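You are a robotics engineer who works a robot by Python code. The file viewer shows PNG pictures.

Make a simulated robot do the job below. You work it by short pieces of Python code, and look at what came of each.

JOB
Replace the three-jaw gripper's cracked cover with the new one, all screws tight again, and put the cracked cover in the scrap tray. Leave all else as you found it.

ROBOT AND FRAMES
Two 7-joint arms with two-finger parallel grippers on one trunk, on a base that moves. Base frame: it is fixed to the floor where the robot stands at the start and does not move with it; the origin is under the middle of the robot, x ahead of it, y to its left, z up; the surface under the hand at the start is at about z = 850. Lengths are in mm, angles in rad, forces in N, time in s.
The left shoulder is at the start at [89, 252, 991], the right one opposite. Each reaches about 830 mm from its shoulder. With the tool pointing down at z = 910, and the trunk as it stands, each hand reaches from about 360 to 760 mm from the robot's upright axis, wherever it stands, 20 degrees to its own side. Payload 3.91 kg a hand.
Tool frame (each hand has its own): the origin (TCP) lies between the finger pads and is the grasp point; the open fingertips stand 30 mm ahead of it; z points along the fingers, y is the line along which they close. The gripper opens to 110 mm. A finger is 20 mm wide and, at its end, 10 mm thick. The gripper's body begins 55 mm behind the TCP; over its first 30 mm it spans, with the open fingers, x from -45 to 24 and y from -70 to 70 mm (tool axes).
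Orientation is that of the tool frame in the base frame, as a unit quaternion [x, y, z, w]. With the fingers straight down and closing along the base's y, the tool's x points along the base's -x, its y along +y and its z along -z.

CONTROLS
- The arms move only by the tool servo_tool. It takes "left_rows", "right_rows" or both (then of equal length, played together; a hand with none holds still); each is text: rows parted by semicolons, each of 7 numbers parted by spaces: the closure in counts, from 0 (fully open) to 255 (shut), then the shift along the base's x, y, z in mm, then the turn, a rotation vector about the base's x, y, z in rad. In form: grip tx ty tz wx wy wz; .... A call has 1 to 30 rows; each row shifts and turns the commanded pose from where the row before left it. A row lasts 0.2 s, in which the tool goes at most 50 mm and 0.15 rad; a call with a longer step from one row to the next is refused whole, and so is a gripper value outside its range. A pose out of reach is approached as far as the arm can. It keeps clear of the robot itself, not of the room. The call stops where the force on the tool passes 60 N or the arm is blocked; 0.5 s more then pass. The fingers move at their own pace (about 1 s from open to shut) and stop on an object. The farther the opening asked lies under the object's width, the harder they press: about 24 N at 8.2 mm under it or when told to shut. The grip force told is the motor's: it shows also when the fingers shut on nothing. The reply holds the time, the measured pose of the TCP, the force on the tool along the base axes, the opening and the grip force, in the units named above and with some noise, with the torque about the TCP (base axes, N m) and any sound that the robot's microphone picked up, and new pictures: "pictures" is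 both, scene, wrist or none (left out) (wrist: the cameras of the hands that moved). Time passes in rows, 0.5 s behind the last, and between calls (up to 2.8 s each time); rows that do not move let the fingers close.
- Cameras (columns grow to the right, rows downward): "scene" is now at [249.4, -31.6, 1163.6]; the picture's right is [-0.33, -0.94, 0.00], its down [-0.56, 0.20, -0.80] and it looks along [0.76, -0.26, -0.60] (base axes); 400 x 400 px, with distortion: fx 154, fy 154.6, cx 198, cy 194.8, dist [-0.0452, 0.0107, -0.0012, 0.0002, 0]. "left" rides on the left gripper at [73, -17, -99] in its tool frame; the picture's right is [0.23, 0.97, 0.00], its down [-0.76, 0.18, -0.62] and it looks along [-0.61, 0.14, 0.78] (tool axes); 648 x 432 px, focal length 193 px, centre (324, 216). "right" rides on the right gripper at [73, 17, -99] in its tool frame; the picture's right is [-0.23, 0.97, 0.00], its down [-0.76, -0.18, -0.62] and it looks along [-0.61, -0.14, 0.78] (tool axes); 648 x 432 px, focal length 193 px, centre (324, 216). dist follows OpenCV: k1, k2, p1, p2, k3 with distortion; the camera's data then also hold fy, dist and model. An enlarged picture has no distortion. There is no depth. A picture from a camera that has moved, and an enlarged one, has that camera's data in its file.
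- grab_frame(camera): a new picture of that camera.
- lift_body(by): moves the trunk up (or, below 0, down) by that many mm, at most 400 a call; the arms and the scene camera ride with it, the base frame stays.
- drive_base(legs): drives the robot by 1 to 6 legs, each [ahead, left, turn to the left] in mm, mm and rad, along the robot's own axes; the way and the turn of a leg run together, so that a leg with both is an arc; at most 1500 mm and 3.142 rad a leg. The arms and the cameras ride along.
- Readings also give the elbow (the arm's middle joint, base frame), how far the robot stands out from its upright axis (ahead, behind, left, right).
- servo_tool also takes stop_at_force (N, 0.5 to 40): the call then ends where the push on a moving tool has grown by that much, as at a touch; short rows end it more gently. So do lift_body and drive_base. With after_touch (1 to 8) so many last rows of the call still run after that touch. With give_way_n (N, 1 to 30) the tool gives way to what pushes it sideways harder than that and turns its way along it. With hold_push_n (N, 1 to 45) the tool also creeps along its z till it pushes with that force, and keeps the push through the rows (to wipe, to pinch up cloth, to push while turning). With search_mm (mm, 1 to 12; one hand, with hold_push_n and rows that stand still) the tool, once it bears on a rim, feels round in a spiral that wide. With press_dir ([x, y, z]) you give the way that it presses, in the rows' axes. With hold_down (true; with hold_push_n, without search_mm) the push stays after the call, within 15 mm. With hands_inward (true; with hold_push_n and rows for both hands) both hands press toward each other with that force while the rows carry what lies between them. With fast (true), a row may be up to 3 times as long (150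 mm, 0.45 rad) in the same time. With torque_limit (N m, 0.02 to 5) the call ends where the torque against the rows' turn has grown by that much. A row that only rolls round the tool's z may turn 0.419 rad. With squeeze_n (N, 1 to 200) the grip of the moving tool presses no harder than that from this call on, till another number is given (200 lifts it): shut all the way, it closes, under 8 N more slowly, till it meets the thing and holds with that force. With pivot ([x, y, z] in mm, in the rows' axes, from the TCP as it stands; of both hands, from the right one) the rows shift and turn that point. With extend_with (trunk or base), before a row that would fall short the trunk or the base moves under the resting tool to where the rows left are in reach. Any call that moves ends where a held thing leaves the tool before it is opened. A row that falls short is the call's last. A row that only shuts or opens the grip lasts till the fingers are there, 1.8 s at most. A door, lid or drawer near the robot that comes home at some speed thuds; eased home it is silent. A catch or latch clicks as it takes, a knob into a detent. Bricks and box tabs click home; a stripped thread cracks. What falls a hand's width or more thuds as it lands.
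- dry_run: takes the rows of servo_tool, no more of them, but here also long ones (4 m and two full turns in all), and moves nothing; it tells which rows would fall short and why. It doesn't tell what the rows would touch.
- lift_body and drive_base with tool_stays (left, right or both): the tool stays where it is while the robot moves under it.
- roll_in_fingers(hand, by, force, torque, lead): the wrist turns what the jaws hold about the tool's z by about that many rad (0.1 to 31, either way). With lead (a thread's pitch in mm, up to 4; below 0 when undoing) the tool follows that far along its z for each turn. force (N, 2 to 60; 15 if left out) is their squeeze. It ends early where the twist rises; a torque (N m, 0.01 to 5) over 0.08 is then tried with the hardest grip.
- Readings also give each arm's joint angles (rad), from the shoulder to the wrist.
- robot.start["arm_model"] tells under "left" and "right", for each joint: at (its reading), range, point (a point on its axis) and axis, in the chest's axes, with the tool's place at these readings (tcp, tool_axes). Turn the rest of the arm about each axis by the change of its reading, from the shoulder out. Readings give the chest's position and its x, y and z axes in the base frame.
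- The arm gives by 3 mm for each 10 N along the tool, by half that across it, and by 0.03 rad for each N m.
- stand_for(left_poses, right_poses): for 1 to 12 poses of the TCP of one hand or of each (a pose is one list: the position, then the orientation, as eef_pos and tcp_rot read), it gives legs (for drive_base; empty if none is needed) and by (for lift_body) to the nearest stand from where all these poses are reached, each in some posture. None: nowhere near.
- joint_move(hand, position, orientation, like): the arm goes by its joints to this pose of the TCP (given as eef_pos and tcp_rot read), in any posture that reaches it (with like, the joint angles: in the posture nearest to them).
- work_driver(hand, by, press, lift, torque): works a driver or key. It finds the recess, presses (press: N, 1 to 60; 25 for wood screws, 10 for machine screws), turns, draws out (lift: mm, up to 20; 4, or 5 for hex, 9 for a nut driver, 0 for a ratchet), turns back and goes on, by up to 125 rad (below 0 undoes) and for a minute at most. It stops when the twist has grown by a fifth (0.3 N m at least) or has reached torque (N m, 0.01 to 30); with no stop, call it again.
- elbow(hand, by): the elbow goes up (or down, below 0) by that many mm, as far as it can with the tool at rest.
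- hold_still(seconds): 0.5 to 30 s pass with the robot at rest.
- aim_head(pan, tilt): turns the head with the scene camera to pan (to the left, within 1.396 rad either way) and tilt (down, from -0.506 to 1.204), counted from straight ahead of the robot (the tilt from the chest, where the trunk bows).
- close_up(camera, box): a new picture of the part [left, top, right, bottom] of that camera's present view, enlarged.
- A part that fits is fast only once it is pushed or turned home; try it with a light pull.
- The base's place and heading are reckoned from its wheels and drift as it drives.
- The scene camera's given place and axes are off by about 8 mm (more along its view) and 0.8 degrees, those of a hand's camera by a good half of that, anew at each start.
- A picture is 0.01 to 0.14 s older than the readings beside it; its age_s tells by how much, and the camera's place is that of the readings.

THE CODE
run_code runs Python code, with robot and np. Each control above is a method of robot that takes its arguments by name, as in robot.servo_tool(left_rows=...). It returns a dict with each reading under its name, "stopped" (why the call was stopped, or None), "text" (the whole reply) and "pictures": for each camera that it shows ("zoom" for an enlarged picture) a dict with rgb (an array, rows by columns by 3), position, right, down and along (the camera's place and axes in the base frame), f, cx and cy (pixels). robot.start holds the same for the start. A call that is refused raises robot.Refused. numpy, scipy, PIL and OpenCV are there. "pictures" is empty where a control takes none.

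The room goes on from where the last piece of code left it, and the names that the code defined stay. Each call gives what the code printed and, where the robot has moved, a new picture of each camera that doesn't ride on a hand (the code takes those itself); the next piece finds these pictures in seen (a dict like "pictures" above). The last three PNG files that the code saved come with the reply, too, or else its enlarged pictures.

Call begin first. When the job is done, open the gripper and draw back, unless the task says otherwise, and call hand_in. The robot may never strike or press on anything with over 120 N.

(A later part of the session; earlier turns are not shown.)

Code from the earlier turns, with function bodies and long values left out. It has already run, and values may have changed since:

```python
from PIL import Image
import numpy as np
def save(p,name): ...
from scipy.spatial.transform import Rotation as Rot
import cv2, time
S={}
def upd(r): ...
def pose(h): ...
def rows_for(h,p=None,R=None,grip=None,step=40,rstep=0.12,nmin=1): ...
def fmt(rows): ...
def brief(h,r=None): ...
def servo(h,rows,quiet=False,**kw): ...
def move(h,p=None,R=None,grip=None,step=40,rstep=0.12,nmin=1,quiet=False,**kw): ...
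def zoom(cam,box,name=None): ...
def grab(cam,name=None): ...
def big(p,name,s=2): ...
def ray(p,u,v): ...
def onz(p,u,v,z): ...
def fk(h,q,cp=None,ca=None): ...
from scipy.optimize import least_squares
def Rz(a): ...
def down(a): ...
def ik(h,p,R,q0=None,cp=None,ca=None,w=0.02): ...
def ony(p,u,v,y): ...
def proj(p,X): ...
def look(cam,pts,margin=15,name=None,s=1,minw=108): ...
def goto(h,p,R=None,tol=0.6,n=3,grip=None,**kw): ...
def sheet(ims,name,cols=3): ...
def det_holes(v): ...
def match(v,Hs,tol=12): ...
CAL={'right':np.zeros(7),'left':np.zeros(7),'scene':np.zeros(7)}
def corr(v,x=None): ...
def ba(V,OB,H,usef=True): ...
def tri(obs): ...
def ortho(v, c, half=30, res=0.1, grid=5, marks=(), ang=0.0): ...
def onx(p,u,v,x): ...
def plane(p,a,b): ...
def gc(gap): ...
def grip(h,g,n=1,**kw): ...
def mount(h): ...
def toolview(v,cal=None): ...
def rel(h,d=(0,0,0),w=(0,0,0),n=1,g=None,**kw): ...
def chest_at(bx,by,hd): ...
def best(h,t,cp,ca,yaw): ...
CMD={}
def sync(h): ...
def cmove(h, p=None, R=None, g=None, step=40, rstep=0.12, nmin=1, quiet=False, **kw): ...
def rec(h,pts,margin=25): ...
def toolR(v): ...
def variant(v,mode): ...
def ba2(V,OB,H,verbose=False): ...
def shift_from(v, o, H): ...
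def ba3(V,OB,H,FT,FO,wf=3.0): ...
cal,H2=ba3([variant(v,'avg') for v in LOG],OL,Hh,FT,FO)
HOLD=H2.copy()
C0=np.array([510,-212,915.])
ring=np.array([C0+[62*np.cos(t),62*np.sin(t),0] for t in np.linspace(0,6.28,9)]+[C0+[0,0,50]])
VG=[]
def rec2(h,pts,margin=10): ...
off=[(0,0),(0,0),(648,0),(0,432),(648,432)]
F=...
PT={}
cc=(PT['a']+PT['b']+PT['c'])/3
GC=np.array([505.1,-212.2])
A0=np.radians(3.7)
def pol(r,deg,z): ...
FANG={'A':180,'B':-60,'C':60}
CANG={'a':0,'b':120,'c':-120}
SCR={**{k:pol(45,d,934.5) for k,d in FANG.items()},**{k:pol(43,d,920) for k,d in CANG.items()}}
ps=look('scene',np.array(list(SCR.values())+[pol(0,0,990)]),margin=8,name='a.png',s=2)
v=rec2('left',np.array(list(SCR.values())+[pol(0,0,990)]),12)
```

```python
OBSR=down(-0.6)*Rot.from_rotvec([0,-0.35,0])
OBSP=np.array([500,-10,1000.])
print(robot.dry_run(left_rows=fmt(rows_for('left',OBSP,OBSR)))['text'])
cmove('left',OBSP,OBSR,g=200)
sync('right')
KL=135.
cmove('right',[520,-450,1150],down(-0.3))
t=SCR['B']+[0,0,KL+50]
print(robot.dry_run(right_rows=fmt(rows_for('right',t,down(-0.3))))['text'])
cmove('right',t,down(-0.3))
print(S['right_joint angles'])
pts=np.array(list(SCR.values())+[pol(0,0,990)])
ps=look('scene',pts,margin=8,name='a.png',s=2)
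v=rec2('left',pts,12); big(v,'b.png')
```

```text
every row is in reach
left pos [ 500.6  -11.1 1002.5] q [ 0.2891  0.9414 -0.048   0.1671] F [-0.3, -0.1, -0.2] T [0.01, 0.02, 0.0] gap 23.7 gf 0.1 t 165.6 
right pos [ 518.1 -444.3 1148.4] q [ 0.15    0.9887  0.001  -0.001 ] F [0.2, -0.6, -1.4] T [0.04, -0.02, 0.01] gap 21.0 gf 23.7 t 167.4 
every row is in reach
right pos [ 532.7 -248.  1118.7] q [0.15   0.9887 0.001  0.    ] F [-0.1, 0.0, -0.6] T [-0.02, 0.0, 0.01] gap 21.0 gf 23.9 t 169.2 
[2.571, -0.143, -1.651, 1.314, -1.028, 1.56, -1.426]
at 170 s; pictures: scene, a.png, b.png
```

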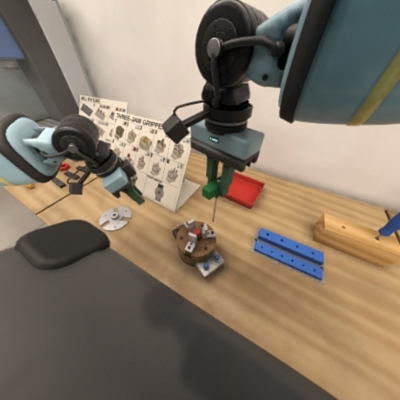

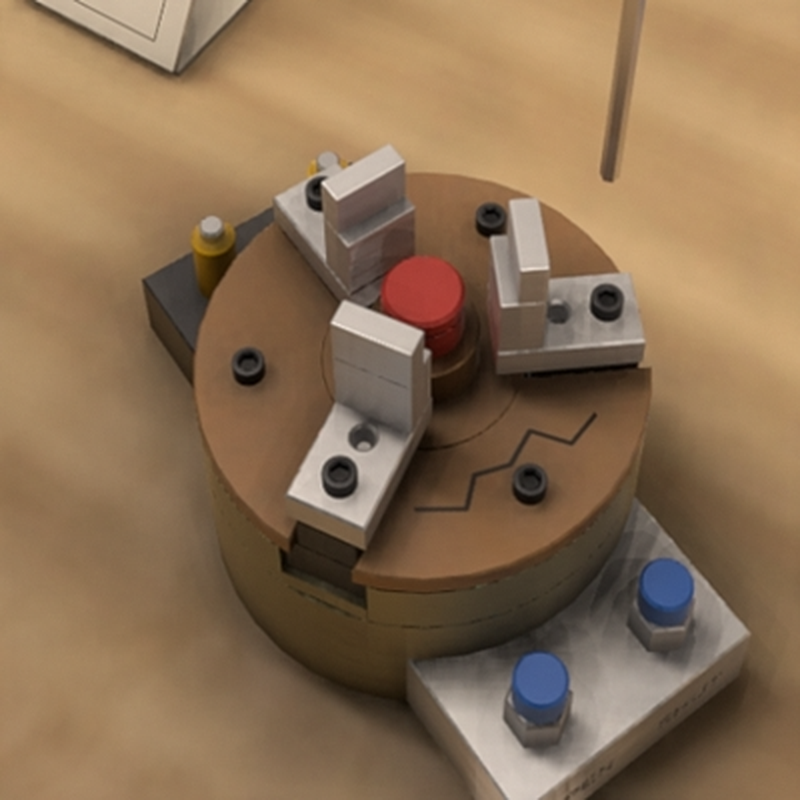

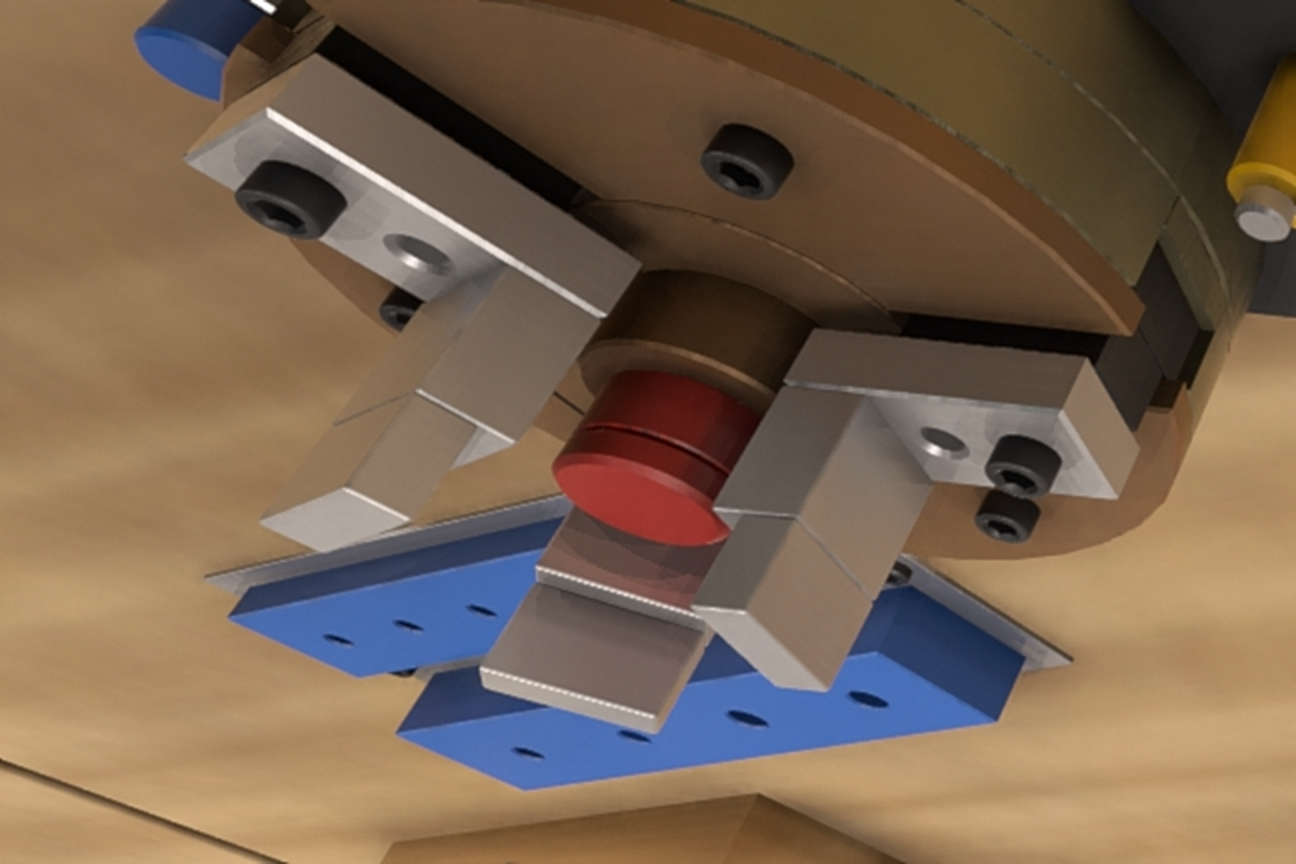

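```python
def reg(v,pairs,s=2,mode='t'):
    # corrected camera (dict) whose position is refined so that known points fit their pixels
    w=corr(v); X=np.array([p[0] for p in pairs]); U=np.array([p[1] for p in pairs])/s
    def mk(x):
        u=dict(w); u['position']=w['position']+x[:3]
        Rr=Rot.from_rotvec(x[3:]); 
        for k in('right','down','along'): u[k]=Rr.apply(w[k])
        return u
    sp,sr=(6,0.014) if v['cam']=='scene' else (0.7,0.002)
    def f(x): return np.r_[(proj(mk(x),X)-U).ravel()/0.7,x[:3]/sp,x[3:]/sr]
    r=least_squares(f,np.zeros(6),x_scale='jac'); print('reg',r.x.round(3),(f(r.x)[:-6]*0.7).round(1))
    return mk(r.x),r.x
def tri2(obs):
    A=np.zeros((3,3)); b=np.zeros(3); L=[]
    for w,u,vv in obs:
        o,d=ray(w,u,vv); M=np.eye(3)-np.outer(d,d); wt=(w['f']/np.linalg.norm(o-[505,-212,930]))**2; A+=M*wt; b+=M@o*wt; L.append((o,M))
    X=np.linalg.solve(A,b); return X,[round(float(np.linalg.norm(M@(X-o))),2) for o,M in L]
ws,xs=reg(ps,[(SCR['A'],(340,473)),(SCR['B'],(608,297)),(SCR['a'],(491,215)),(SCR['b'],(249,363)),(SCR['c'],(531,480)),(pol(0,0,944.6),(423,292))])
wl,xl=reg(v,[(SCR['A'],(277,214)),(SCR['C'],(1019,477)),(SCR['a'],(1002,526)),(SCR['b'],(740,177)),(pol(0,0,944.6),(642,500))])
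for nm,a,b in[('A top outer +y',(333,320),(346,487)),('A top inner +y',(344,301),(411,521)),('C top outer',(324,184),(745,612)),('C step',(344,245),(716,510)),('A base corner',(287,496),(268,110))]:
    X,e=tri2([(ws,a[0]/2,a[1]/2),(wl,b[0]/2,b[1]/2)]); d=X[:2]-GC
    k=nm[0]; l=Rz(-A0-np.radians(FANG[k])).apply([*d,X[2]]); print(nm,l.round(1),e)
v2=look('left',np.array([SCR['B']+[0,0,50],SCR['B']+[0,0,20]]),margin=10,name='b.png',s=2)
```

```text
reg [-10.129   0.813  -1.898  -0.003   0.011   0.006] [-0.1  0.6 -0.3  0.3  0.3 -0.1  0.1  0.   0.1 -0.3 -0.1 -0.5]
reg [ 0.249 -0.021 -1.598  0.003 -0.002  0.   ] [ 1.8 -0.8 -0.2 -0.4 -0.6  0.8 -0.6 -0.9 -0.6  1.3]
A top outer +y [ 27.4  -9.5 964.1] [0.97, 0.45]
A top inner +y [ 21.2  -9.5 964.1] [0.19, 0.09]
C top outer [ 27.2   9.1 964. ] [0.1, 0.04]
C step [ 18.1  10.1 950.7] [0.05, 0.02]
A base corner [ 52.6  -9.8 929.8] [0.2, 0.09]
at 170 s; pictures: b.png
```

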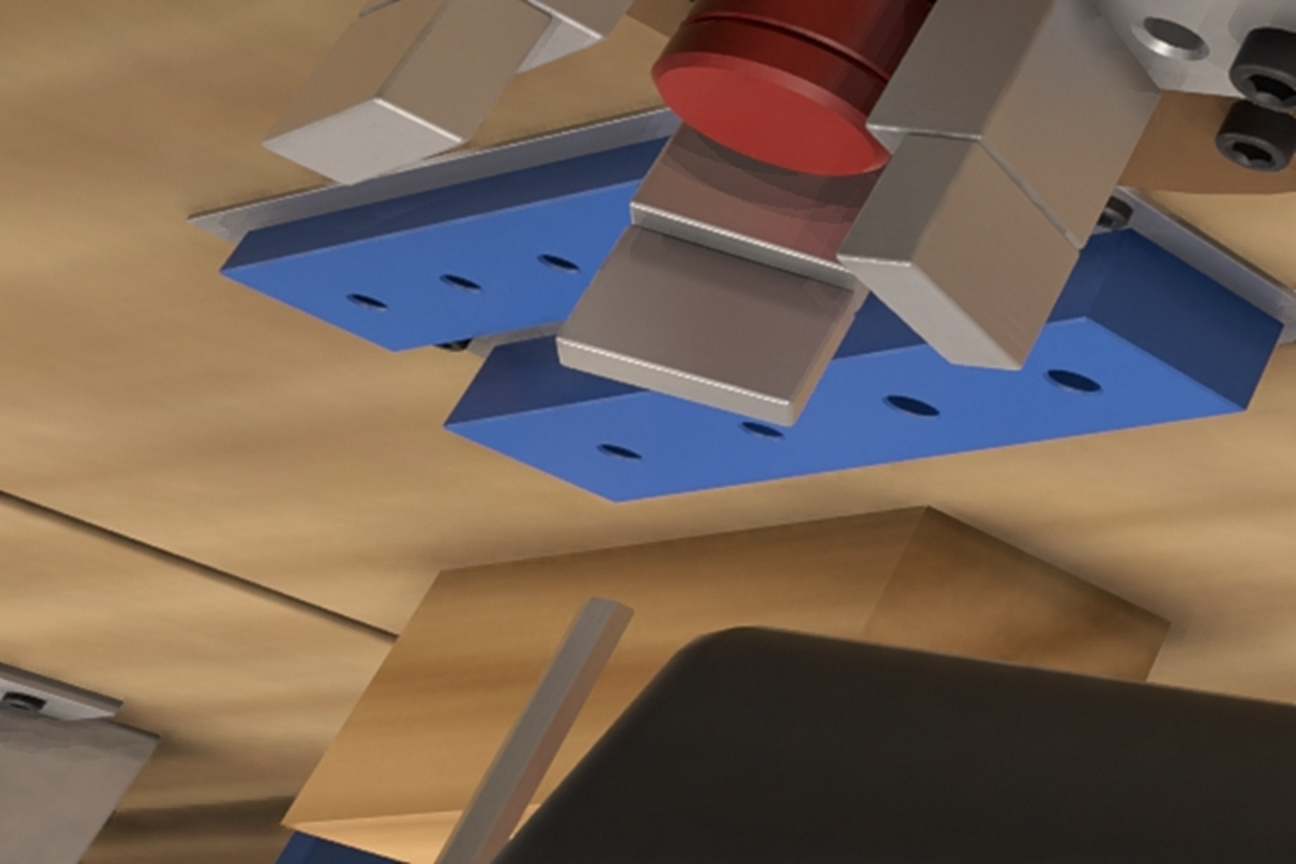

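```python
def same(w,v2):
    u=dict(w)
    for k in('f','cx','cy','rgb'): u[k]=v2[k]
    return u
X,e=tri2([(ws,608/2,176/2),(same(wl,v2),611/2,607/2)]); P,Rm=pose('right')
TIP=Rm.inv().apply(X-P); print(X,e,TIP)
def tipgo(X,yaw,**kw):
    R=down(yaw); return cmove('right',np.array(X)-R.apply(TIP),R,**kw)
sync('right')
tipgo(SCR['B']+[0,0,7],-0.3,step=15,stop_at_force=5)
upd(robot.hold_still(seconds=0.5))
ps2=look('scene',pts,margin=8,name='a.png',s=2)
v3=look('left',pts,12,name='b.png',s=2)
print(proj(same(ws,ps2),[SCR['B']+[0,0,7]])*2, ps2['position']-ps['position'])
```

```text
[ 529.90786616 -246.64754512  982.13964894] [0.29, 0.08] [  2.81253819  -0.15858891 136.56115375]
right pos [ 531.7 -250.6 1077.8] q [0.15   0.9887 0.001  0.    ] F [0.0, -0.6, -2.0] T [0.05, -0.01, 0.01] gap 21.0 gf 24.1 t 171.7 
[[609.31069526 281.43187161]] [ 0.   0.7 -0.1]
at 172 s; pictures: scene, a.png, b.png
```

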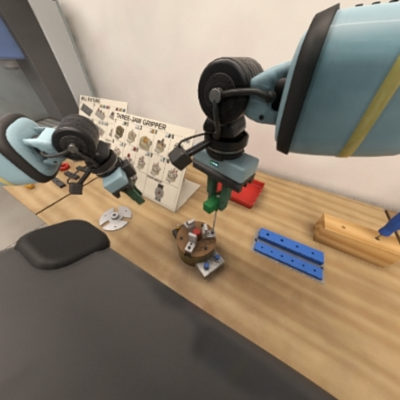

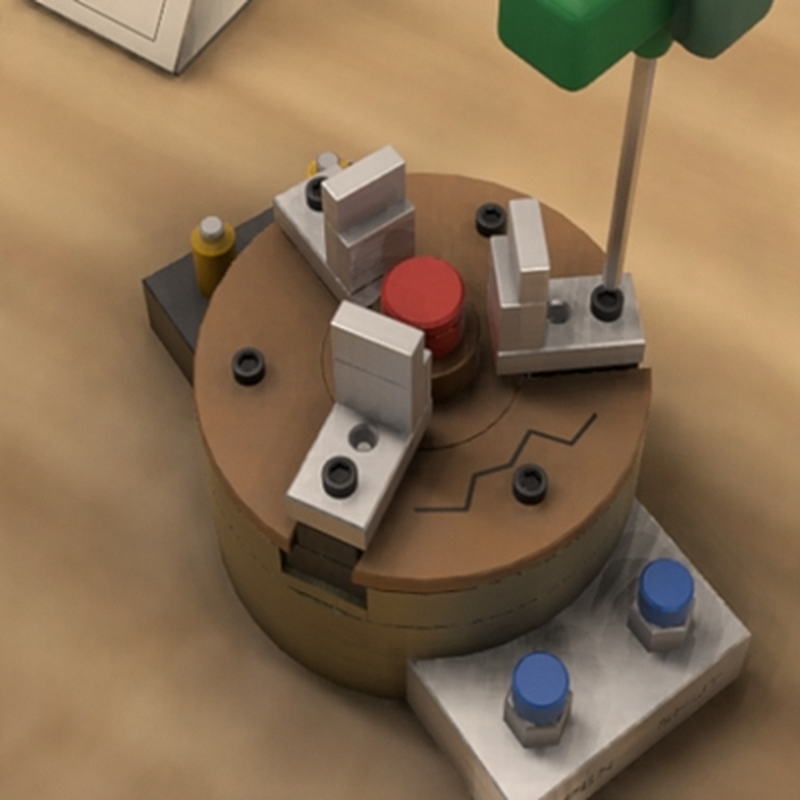

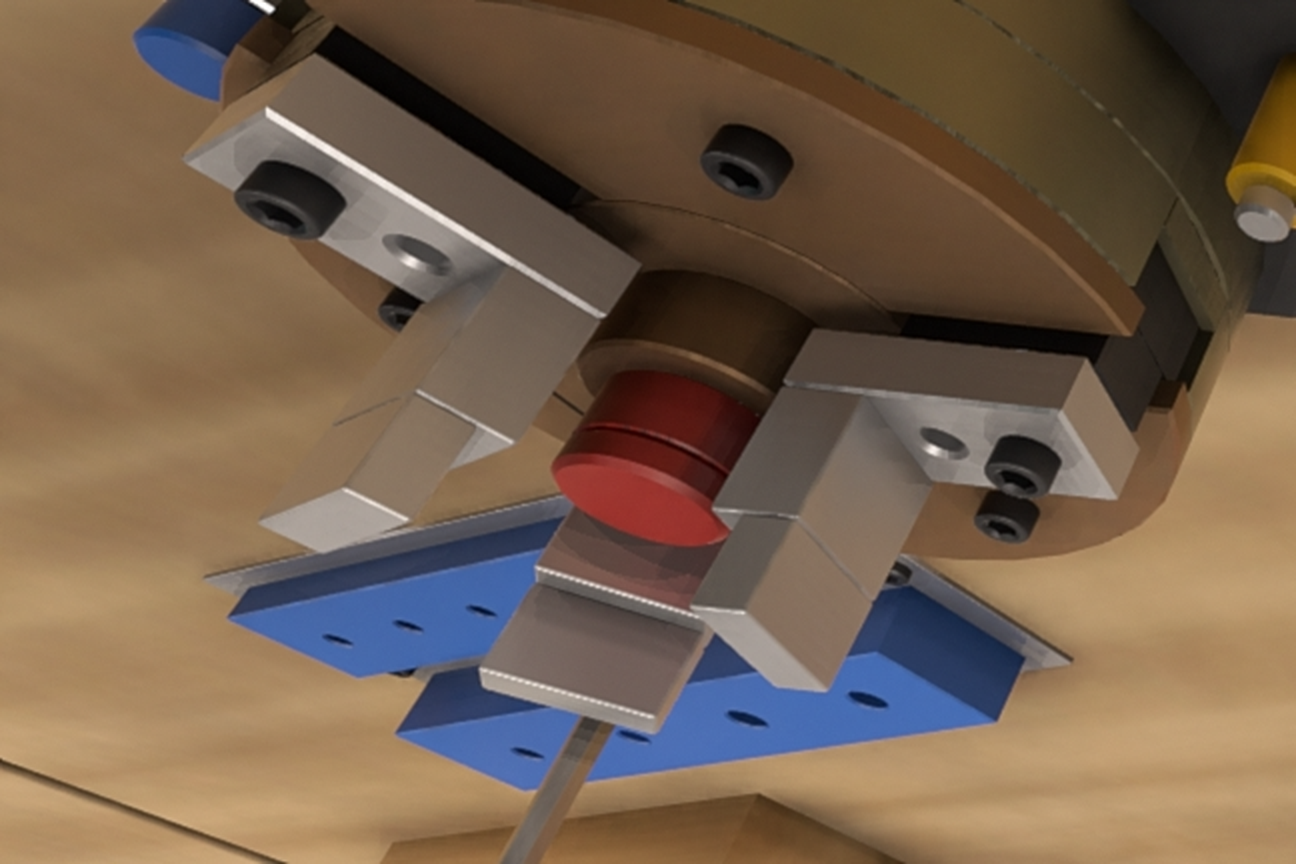

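```python
def latoff(w,u,vv,X):
    o,d=ray(w,u,vv); n=np.array([-d[1],d[0],0]); n/=np.linalg.norm(n); s=n@(o-X); return (n*s)[:2].round(2)
print(latoff(same(ws,ps2),612/2,285/2,SCR['B']),latoff(same(wl,v3),596/2,722/2,SCR['B']))
r=upd(robot.work_driver(hand='right',by=-2.0,press=10,lift=5)); print(r['text'])
ps2=look('scene',pts,margin=8,name='a.png',s=2)
v3=look('left',pts,12,name='b.png',s=2)
```

```text
[ 0.23 -0.7 ] [0.06 0.02]
time_s: 234.8
left_eef_pos: [500.7, -10.6, 1002.1]
left_tcp_rot: [0.289, 0.941, -0.049, 0.167]
left_wrist_force: [-0.1, -0.3, 0.8]
left_mean force: [-0.04, -0.02, -0.05]
left_ft_torque: [0.02, -0.02, 0.01]
left_finger_gap: 23.7
left_finger_force: 0.0
left_joint angles: [2.316, 1.602, -1.66, 2.356, -1.517, 1.361, -2.951]
left_elbow: [210.1, 220.1, 1136.3]
right_eef_pos: [529.8, -249.8, 1072.1]
right_tcp_rot: [0.946, 0.323, -0.001, 0.003]
right_wrist_force: [0.1, -0.1, 0.1]
right_mean force: [-0.15, -0.12, 3.21]
right_ft_torque: [-0.01, 0.02, -0.02]
right_finger_gap: 21.0
right_finger_force: 24.2
right_joint angles: [2.464, -0.127, -1.644, 1.401, -1.138, 1.529, 0.824]
right_elbow: [473.0, -554.0, 1265.4]
trunk travel left (down, up): [-397.0, 118.0]
robot x, y, heading: [110.9, -364.0, -0.019]
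stands out: [505.0, 292.0, 654.0, 314.0]
chest position: [162.0, -366.6, 1142.7]
chest axes: [[0.8899, -0.0173, -0.4558], [0.0194, 0.9998, 0.0], [0.4557, -0.0089, 0.8901]]
head pan, tilt: [0.499, 0.749]
turned: 0.0
stopped: the bit has found no recess
at 235 s; pictures: scene, a.png, b.png
```

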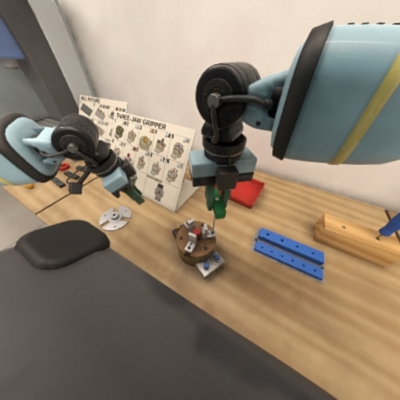

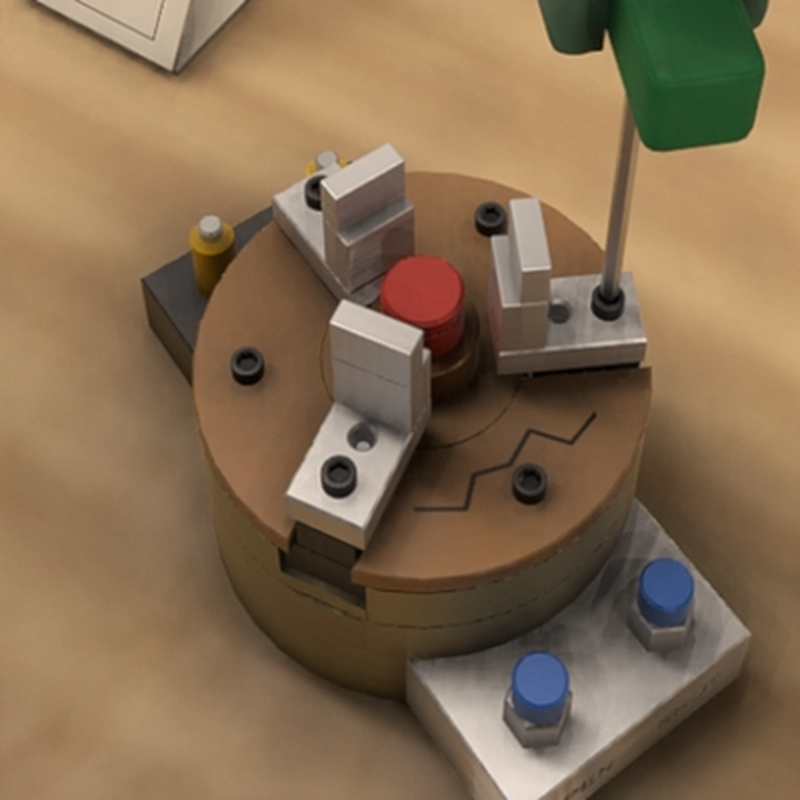

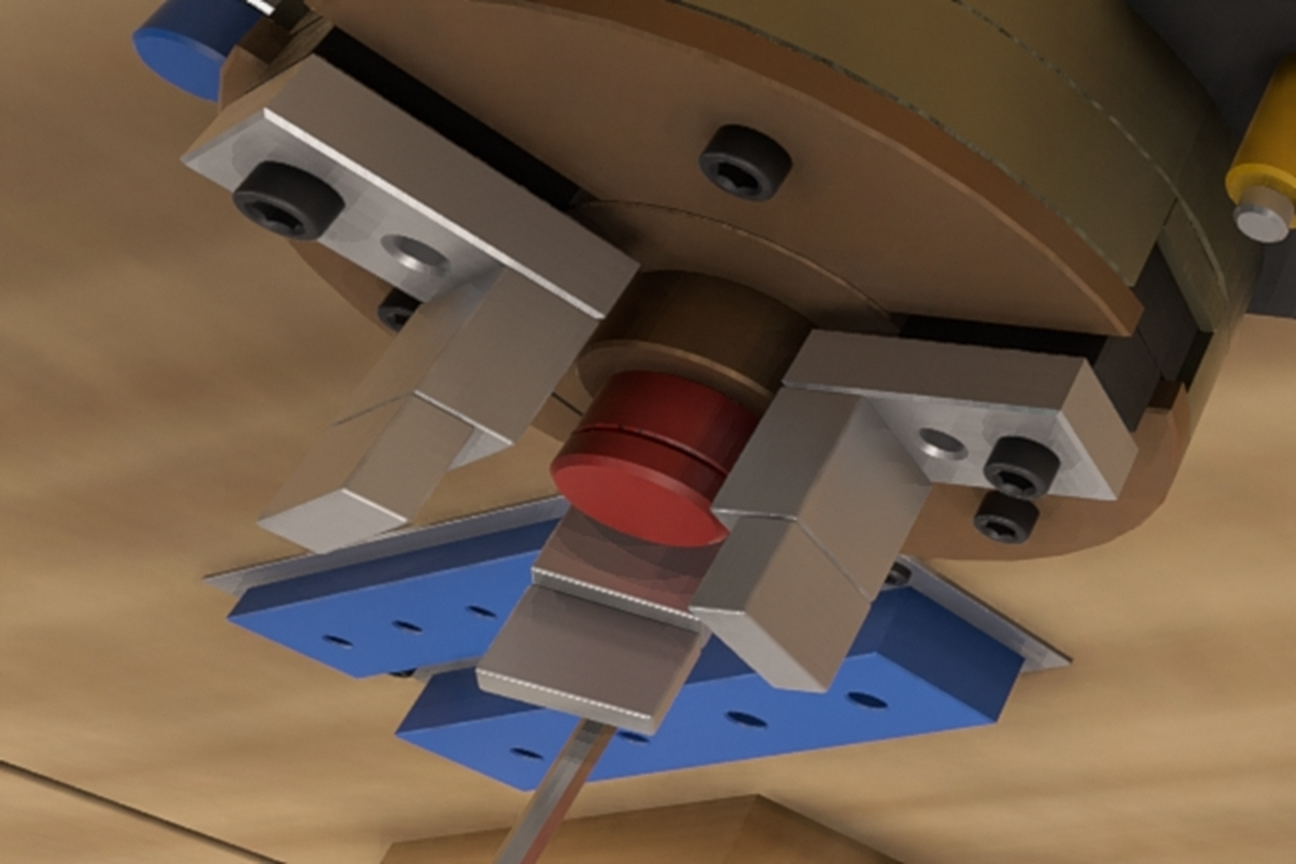

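```python
sync('right')
P,Rm=pose('right')
cmove('right',P+[0,0,45],step=15)
TV=[]
for yaw in(-2.5,-1.4,-0.3):
    cmove('right',[470,-215,1112],down(yaw))
    upd(robot.hold_still(seconds=0.5))
    tp=np.array([[470,-215,975.]])
    a=look('scene',tp,margin=8); b=look('left',tp,8); TV.append((a,b,pose('right'),look('scene',pts,8),look('left',pts,12)))
def pad(im,h=432,w=648):
    o=np.zeros((h,w,3),np.uint8); o[:im.shape[0],:im.shape[1]]=im; return o
sheet([pad(t[0]['rgb']) for t in TV]+[t[1]['rgb'] for t in TV],'a.png')
v=grab('right','b.png')
```

```text
right pos [ 530.7 -248.6 1119. ] q [ 0.9468  0.3219 -0.002   0.003 ] F [0.7, 0.0, -1.5] T [-0.02, 0.01, 0.0] gap 21.0 gf 23.9 t 235.8 
  !! right hand out of reach, approached as far as the arm can row 1 (row 1: the arm would meet the robot's body; short by 11.0 mm and 0.0 rad)
right pos [ 511.  -236.7 1115.8] q [ 0.9478  0.3189 -0.002   0.003 ] F [-0.4, 0.7, -0.6] T [0.0, -0.01, -0.01] gap 21.0 gf 24.0 t 236.4 
  !! right hand out of reach, approached as far as the arm can row 5 (row 5: the arm would meet the robot's body; short by 5.0 mm and 0.105 rad)
right pos [ 494.1 -231.2 1112.7] q [0.856 0.517 0.001 0.   ] F [-0.3, -0.3, -0.1] T [-0.01, -0.04, -0.02] gap 21.0 gf 23.9 t 238.5 
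  !! right hand out of reach, approached as far as the arm can row 1 (row 1: the arm would meet the robot's body; short by 2.0 mm and 0.122 rad)
right pos [ 494.1 -231.1 1112.8] q [ 0.856  0.517 -0.001  0.   ] F [-0.3, 1.0, -1.0] T [0.02, 0.0, 0.01] gap 21.0 gf 23.9 t 239.3
at 240 s; pictures: scene, a.png, b.png
```

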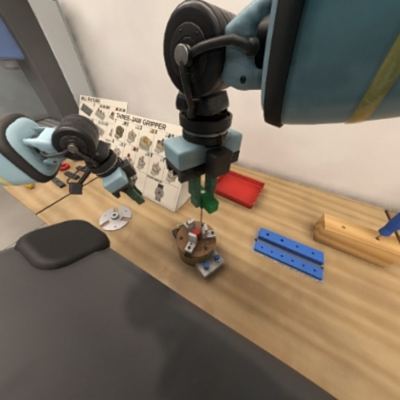

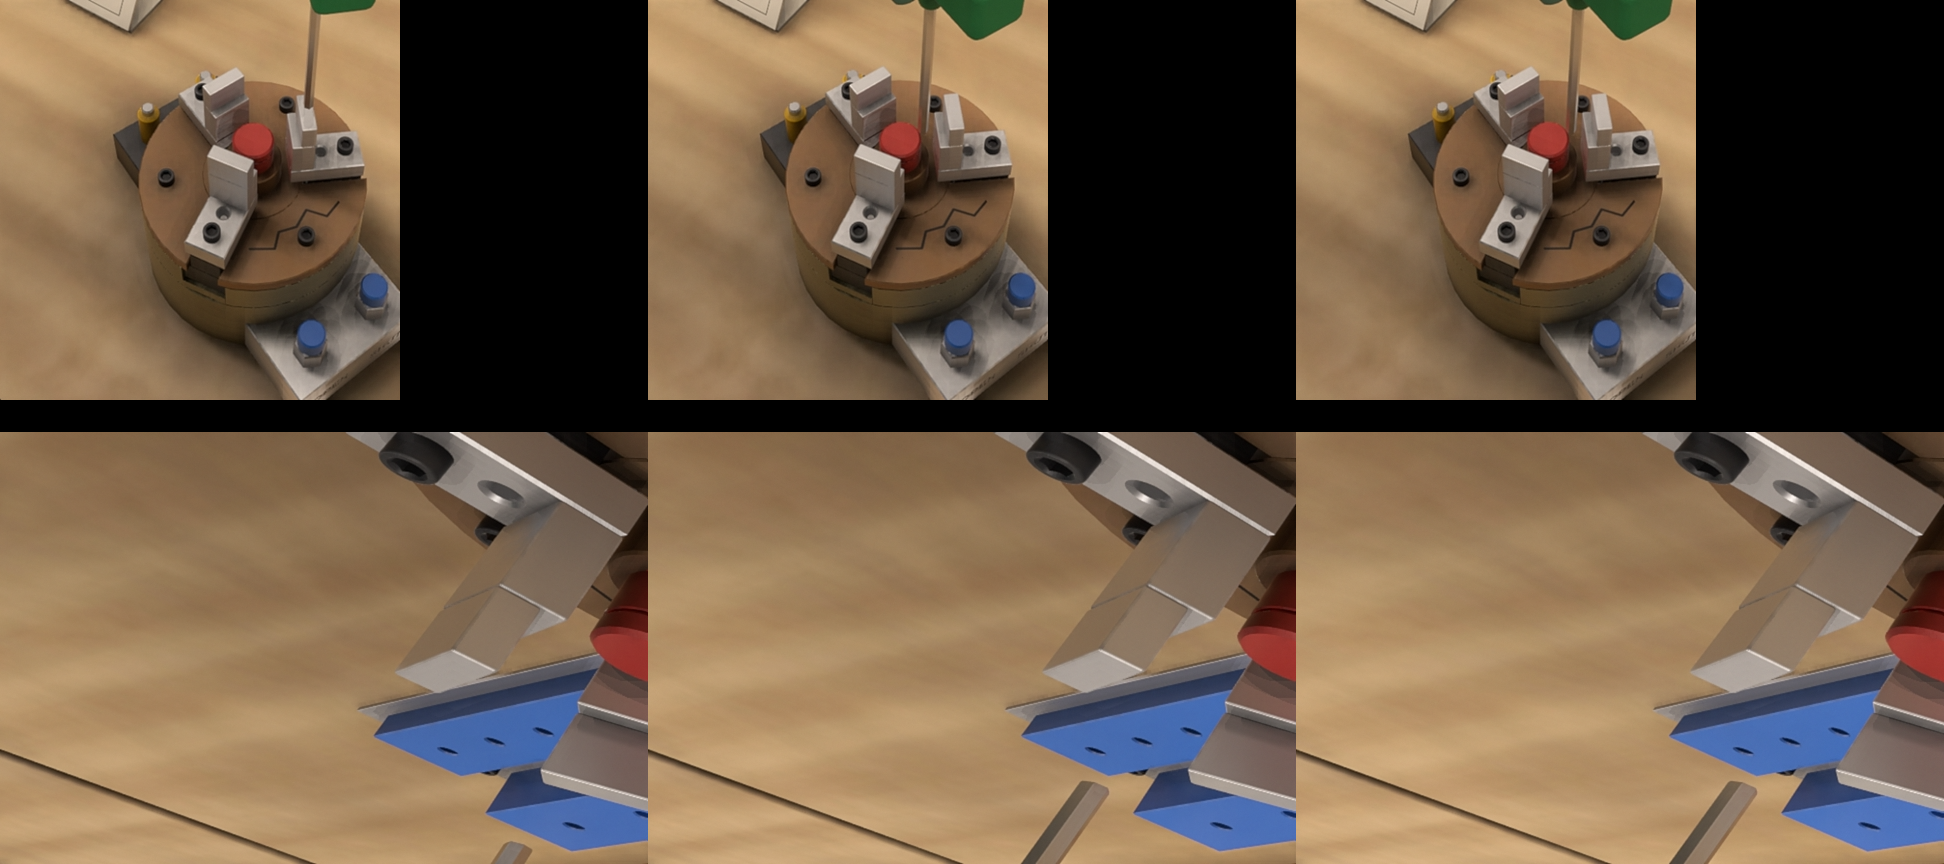

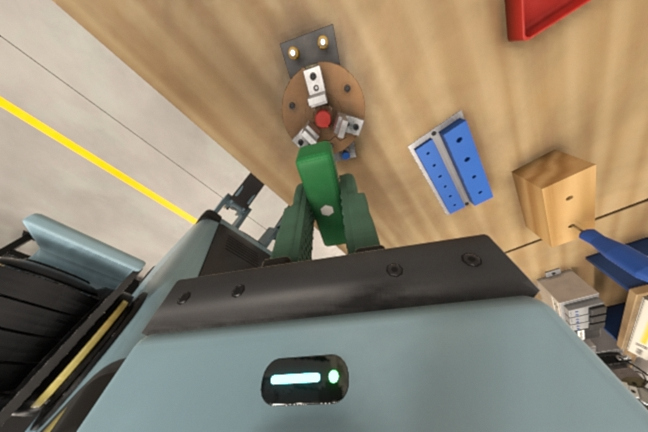

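```python
for t,us,ul in[(TV[0],(308.5,106.5),(517,848-432)),(TV[1],(923-648,131),(1095-648,788-432))]:
    X,e=tri2([(same(ws,t[0]),*us),(same(wl,t[1]),*ul)]); P,Rm=t[2]; print(X.round(1),e,Rm.inv().apply(X-P).round(2))
sync('right'); cmove('right',[540,-330,1150],None)
cmove('right',[540,-420,1150],down(-1.2))
cmove('left',[480,-40,1100],down(0))
r=upd(robot.drive_base(legs=[[-70,170,0]])); print(S['robot x, y, heading'],r['stopped'])
brief('left'); brief('right')
r=upd(robot.aim_head(pan=0.0,tilt=0.7))
```

```text
[ 512.7 -237.   979. ] [0.48, 0.12] [  1.92   0.62 136.82]
[ 495.4 -229.1  976.6] [0.0, 0.0] [  2.63   0.34 136.24]
right pos [ 539.5 -331.  1148.3] q [0.856 0.517 0.    0.   ] F [0.0, 0.1, -1.5] T [-0.03, -0.02, 0.02] gap 21.0 gf 24.3 t 240.9 
right pos [ 540.1 -419.5 1150.4] q [0.5632 0.8263 0.002  0.    ] F [-0.5, 0.5, 0.0] T [0.01, -0.01, -0.02] gap 21.0 gf 23.8 t 243.0 
left pos [ 482.7  -40.6 1102.6] q [0.001 1.    0.    0.005] F [1.0, 0.1, 0.1] T [0.01, -0.02, 0.0] gap 23.7 gf 0.1 t 244.6 
[47.7, -184.1, -0.016] None
left pos [ 411.7  139.7 1101.1] q [0.    1.    0.003 0.003] F [-0.4, -0.6, 0.1] T [-0.02, 0.01, -0.01] gap 23.7 gf 0.0 t 247.1 
right pos [ 470.  -240.2 1151.2] q [0.5639 0.8258 0.002  0.001 ] F [-0.1, -0.5, -0.8] T [-0.03, 0.04, -0.02] gap 21.0 gf 23.6 t 247.1
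at 248 s; pictures: scene
```

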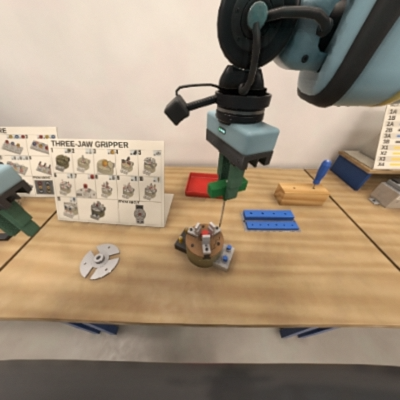

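```python
TIP=np.array([2.45,0.27,136.5])
sync('left'); sync('right')
cmove('left',[480,20,1050],down(-0.3))
OBSP=np.array([500,-20,1000.])
cmove('left',OBSP,OBSR)
tipgo(SCR['A']+[0,0,40],-1.2); print(S['right_joint angles'])
ps=look('scene',pts,margin=8,name='a.png',s=2)
v=rec2('left',pts,12); big(v,'b.png')
```

```text
left pos [ 481.6   18.7 1050.4] q [ 0.1509  0.9885 -0.001  -0.002 ] F [0.2, -0.2, -0.4] T [0.01, -0.01, -0.01] gap 23.7 gf 0.0 t 249.7 
left pos [ 500.6  -21.5 1000.7] q [ 0.291   0.9412 -0.051   0.164 ] F [0.4, -0.2, 0.6] T [0.03, 0.04, -0.03] gap 23.7 gf 0.0 t 250.8 
right pos [ 461.  -217.6 1110.8] q [0.5639 0.8258 0.002  0.    ] F [-0.7, -0.7, -0.3] T [0.0, -0.01, 0.01] gap 21.0 gf 23.9 t 251.6 
[2.548, 0.314, -1.634, 1.78, -1.086, 1.564, -0.511]
at 252 s; pictures: scene, a.png, b.png
```

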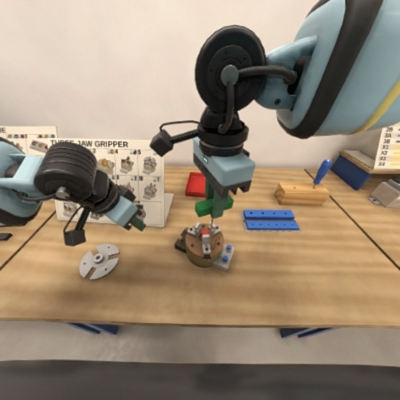

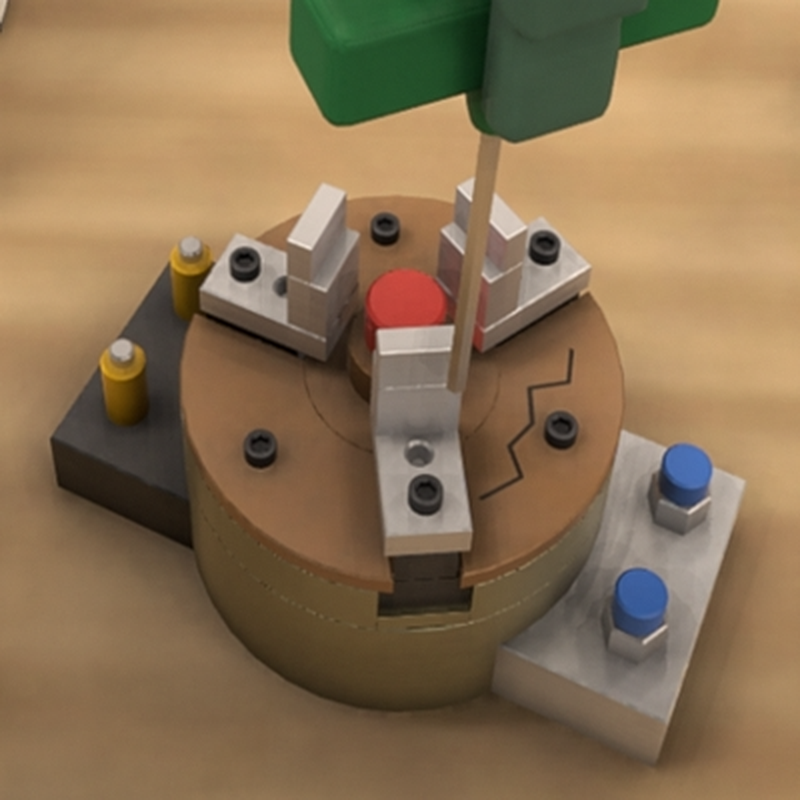

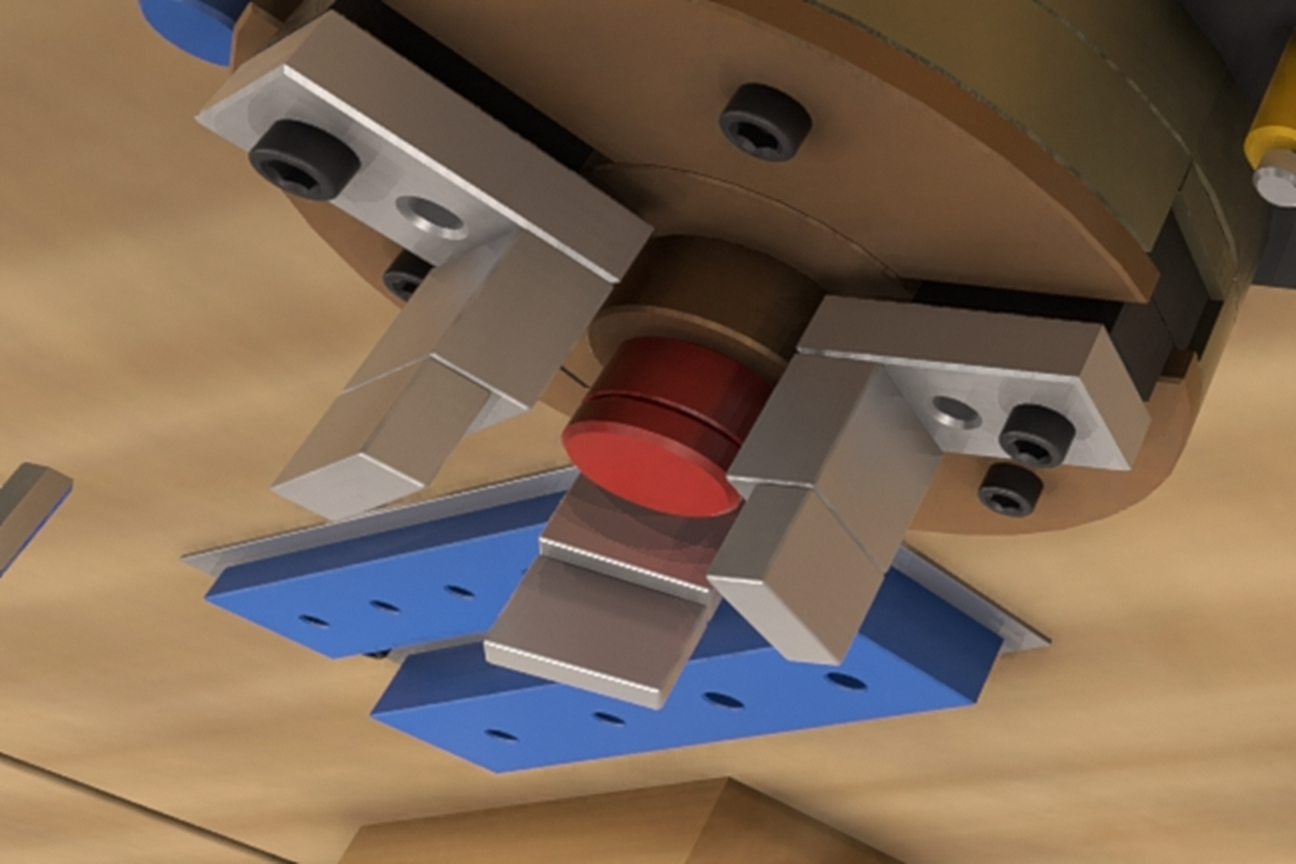

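```python
def reg(v,pairs,s=2,sp=None,sr=None):
    w=corr(v); X=np.array([p[0] for p in pairs]); U=np.array([p[1] for p in pairs])/s
    def mk(x):
        u=dict(w); u['position']=w['position']+x[:3]
        Rr=Rot.from_rotvec(x[3:]); 
        for k in('right','down','along'): u[k]=Rr.apply(w[k])
        return u
    a,b=((8,8,8),(0.014,)*3) if v['cam']=='scene' else ((6,6,0.7),(0.002,0.002,0.01))
    sp=a if sp is None else sp; sr=b if sr is None else sr
    def f(x): return np.r_[(proj(mk(x),X)-U).ravel()/0.7,x[:3]/sp,x[3:]/sr]
    r=least_squares(f,np.zeros(6),x_scale='jac'); print('reg',r.x.round(3),(f(r.x)[:-6]*0.7).round(1))
    return mk(r.x),r.x
CAP=pol(0,0,944.6)
ws,xs=reg(ps,[(SCR['A'],(425,491)),(SCR['B'],(545,243)),(SCR['C'],(244,260)),(SCR['a'],(385,224)),(SCR['b'],(260,444)),(SCR['c'],(562,426))])
wl,xl=reg(v,[(SCR['A'],(295,176)),(SCR['C'],(1031,448)),(SCR['a'],(1005,500)),(SCR['b'],(760,139)),(CAP,(652,470)),(HOLD[9],(501,735)),(HOLD[6],(847,681))])
X,e=tri2([(ws,455/2,388/2),(wl,46/2,474/2)]); P,Rm=pose('right'); print(X,e,X-(P+Rm.apply(TIP)))
DELTA=X-(P+Rm.apply(TIP))
tipgo(SCR['A']-DELTA+[0,0,5],-1.2,step=12,stop_at_force=5)
upd(robot.hold_still(seconds=0.5))
def obs2(X,name='a.png'):
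    a=look('scene',np.array([X,X+[0,0,20]]),margin=8); b=look('left',np.array([X,X+[0,0,12]]),8)
    ims=[]
    for w,z in((ws,a),(wl,b)):
        u=same(w,z); im=cv2.resize(z['rgb'],None,fx=2,fy=2,interpolation=cv2.INTER_LANCZOS4)
        for dz in(0,5,10,20,30):
            q=proj(u,X+[0,0,dz])[0]*2-0.5; cv2.circle(im,(int(q[0]*16),int(q[1]*16)),24,(0,255,0),-1,cv2.LINE_AA,4)
        q=(proj(u,X+[0,0,8])[0]*2).astype(int); hw=140 if z is a else 280
        im=cv2.copyMakeBorder(im,300,300,300,300,cv2.BORDER_CONSTANT)[q[1]+300-hw:q[1]+300+hw,q[0]+300-hw:q[0]+300+hw]
        ims.append(cv2.resize(im,(560,560),interpolation=cv2.INTER_LANCZOS4))
    if name: sheet(ims,name,2)
    return ims
obs2(SCR['A']);
```

```text
reg [-7.843  1.77  -4.377 -0.005  0.008  0.008] [ 0.1  0.1 -0.3  0.2  0.   0.1  0.3 -0.2 -0.3  0.1  0.1 -0.3]
reg [ 0.593 -1.768 -1.787 -0.005 -0.005 -0.001] [ 1.9 -0.9  0.1 -0.7 -0.3 -0.1 -1.4 -0.3 -0.   0.7  0.3  0.5 -1.3  1.6]
[ 460.96088701 -219.8309971   974.87278249] [0.03, 0.01] [ 0.19350219 -4.76198976  0.36527403]
right pos [ 459.8 -214.2 1076.9] q [0.5639 0.8258 0.002  0.    ] F [-0.3, -0.2, -0.7] T [0.0, 0.0, 0.0] gap 21.0 gf 24.3 t 253.9
at 254 s; pictures: scene, a.png
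```

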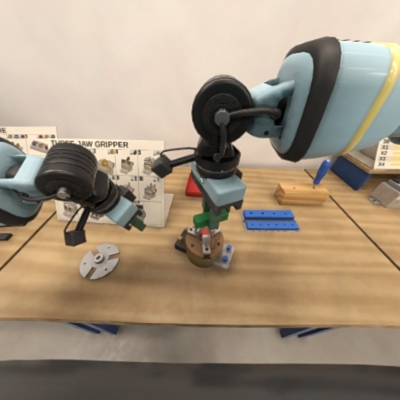

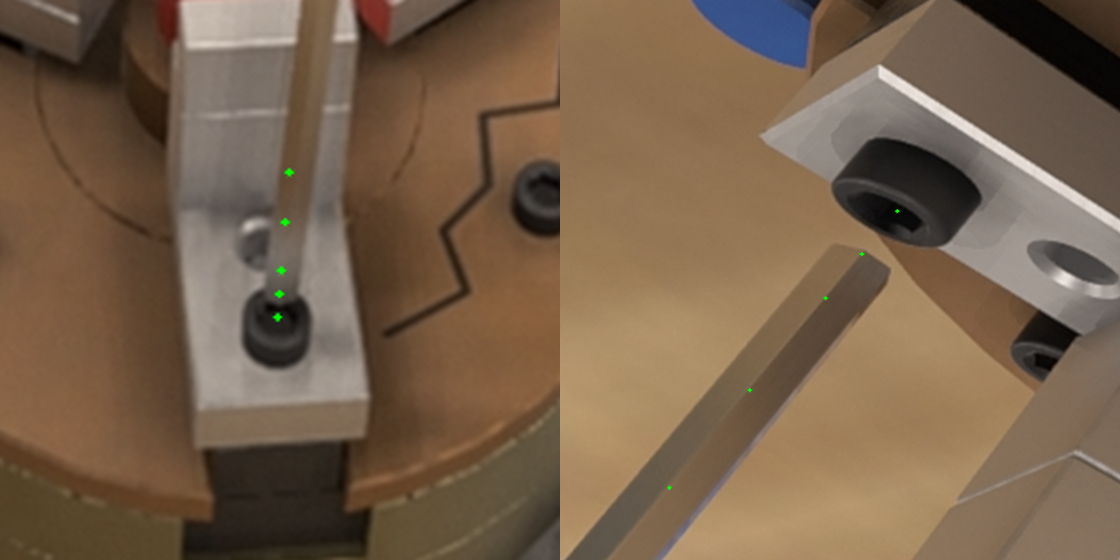

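```python
def wd(by,**kw):
    r=upd(robot.work_driver(hand='right',by=by,**kw)); sync('right'); brief('right',r)
    print({k:r[k] for k in r if k not in('text','pictures') and not k.startswith(('left_','right_','chest','trunk','robot','stands','head'))}, 'q7',S['right_joint angles'][6])
    return r
r=wd(-2.0,press=10,lift=5)
obs2(SCR['A']);
```

```text
right pos [ 457.8 -211.3 1071.4] q [ 0.9279 -0.3729  0.      0.002 ] F [0.3, 0.3, -1.0] T [-0.01, 0.0, -0.01] gap 21.0 gf 24.2 t 317.1 STOP:the bit has found no recess
{'stopped': 'the bit has found no recess', 'time_s': 317.1, 'turned': 0.0} q7 2.218
at 317 s; pictures: scene, a.png
```

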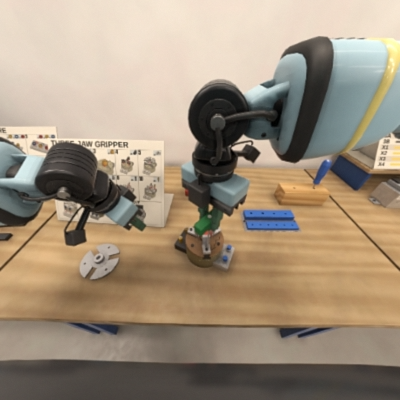

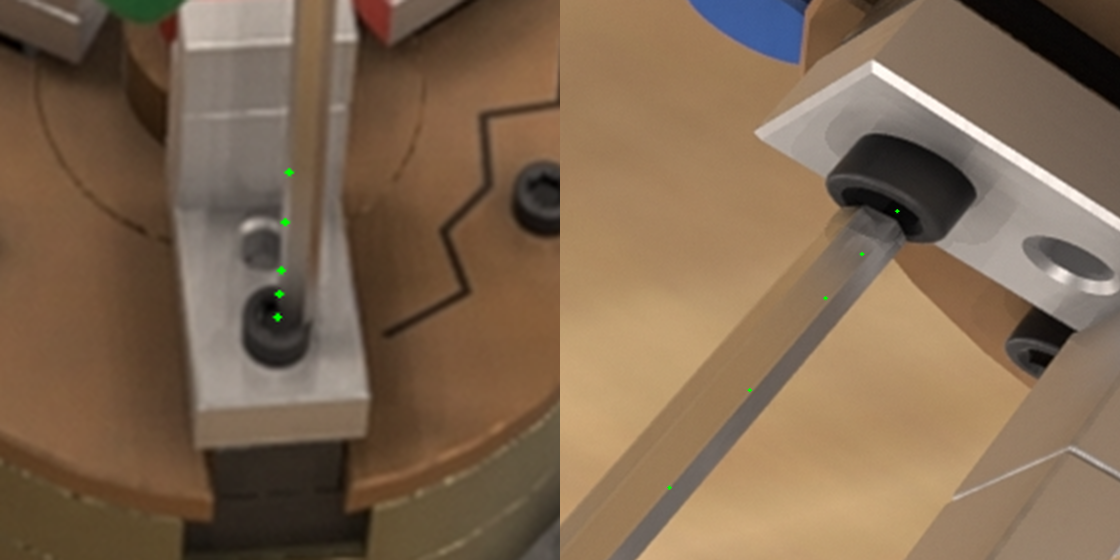

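```python
def yaw_of(h):
    x=pose(h)[1].apply([-1,0,0]); return np.arctan2(x[1],x[0])
y0=yaw_of('right'); print(y0)
rel('right',[0,0,4]); sync('right')
tipgo(SCR['A']-DELTA+[0,0,5],y0+1.3)
tipgo(SCR['A']-DELTA+[0,0,5],y0+2.6)
tipgo(SCR['A']-DELTA+[0,0,2.5],y0+2.6)
upd(robot.hold_still(seconds=0.5))
obs2(SCR['A']);
```

```text
2.3772406721149437
right pos [ 457.4 -210.5 1075.5] q [ 0.9274 -0.3741  0.      0.002 ] F [-0.4, -0.8, 0.4] T [0.01, -0.03, -0.02] gap 21.0 gf 23.9 t 317.8 
right pos [ 457.3 -212.7 1075.2] q [0.9646 0.2639 0.001  0.002 ] F [-0.2, -0.3, -1.4] T [0.02, -0.01, -0.01] gap 21.0 gf 23.8 t 320.3 
right pos [ 460.7 -214.7 1076.3] q [0.608 0.794 0.    0.001] F [-0.3, -0.4, -0.8] T [0.01, 0.01, -0.02] gap 21.0 gf 23.8 t 322.8 
right pos [ 460.8 -213.9 1072.7] q [0.6091 0.7931 0.001  0.    ] F [-0.3, -0.5, -0.7] T [0.02, 0.02, 0.0] gap 21.0 gf 24.4 t 323.4
at 324 s; pictures: scene, a.png
```

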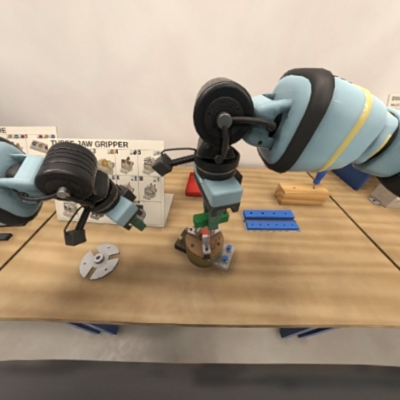

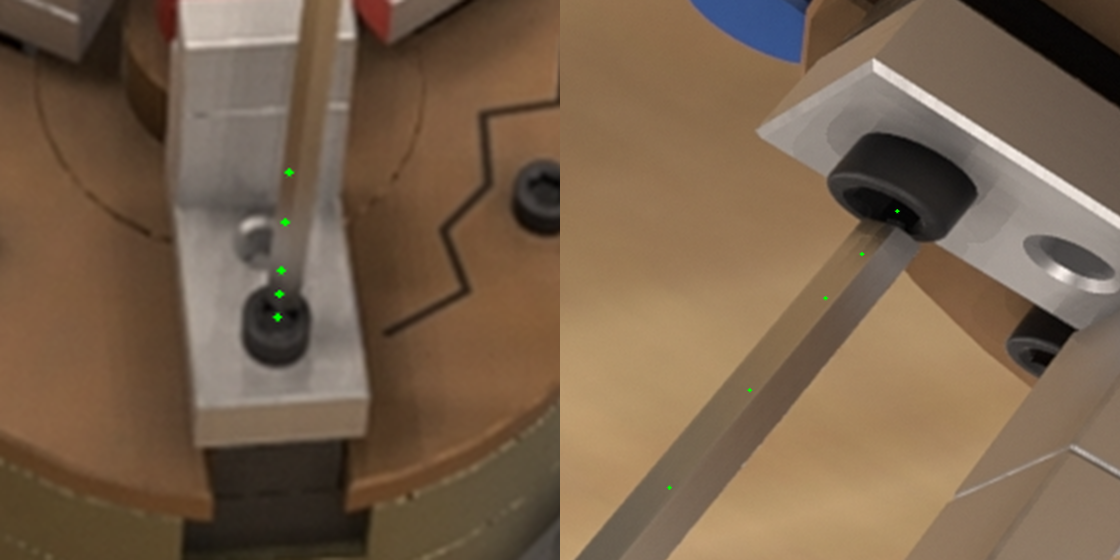

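```python
def orthow(w,c,**kw):
    old=CAL[w['cam']].copy(); CAL[w['cam']]=np.zeros(7)
    try: return ortho(w,c,**kw)
    finally: CAL[w['cam']]=old
b=look('left',np.array([SCR['A']]),8)
i1=orthow(same(wl,b),SCR['A'],half=10,res=0.035,grid=2)
rel('right',[-0.9,0.7,0])
b=look('left',np.array([SCR['A']]),8)
i2=orthow(same(wl,b),SCR['A'],half=10,res=0.035,grid=2)
i3=ortho(VG[1],SCR['A'],half=10,res=0.035,grid=2)
sheet([i1,i2,i3],'b.png')
obs2(SCR['A']);
```

```text
right pos [ 460.  -211.2 1072.3] q [0.6091 0.7931 0.     0.001 ] F [0.0, -0.2, -1.6] T [-0.01, 0.03, -0.02] gap 21.0 gf 24.4 t 324.3
at 324 s; pictures: scene, b.png, a.png
```

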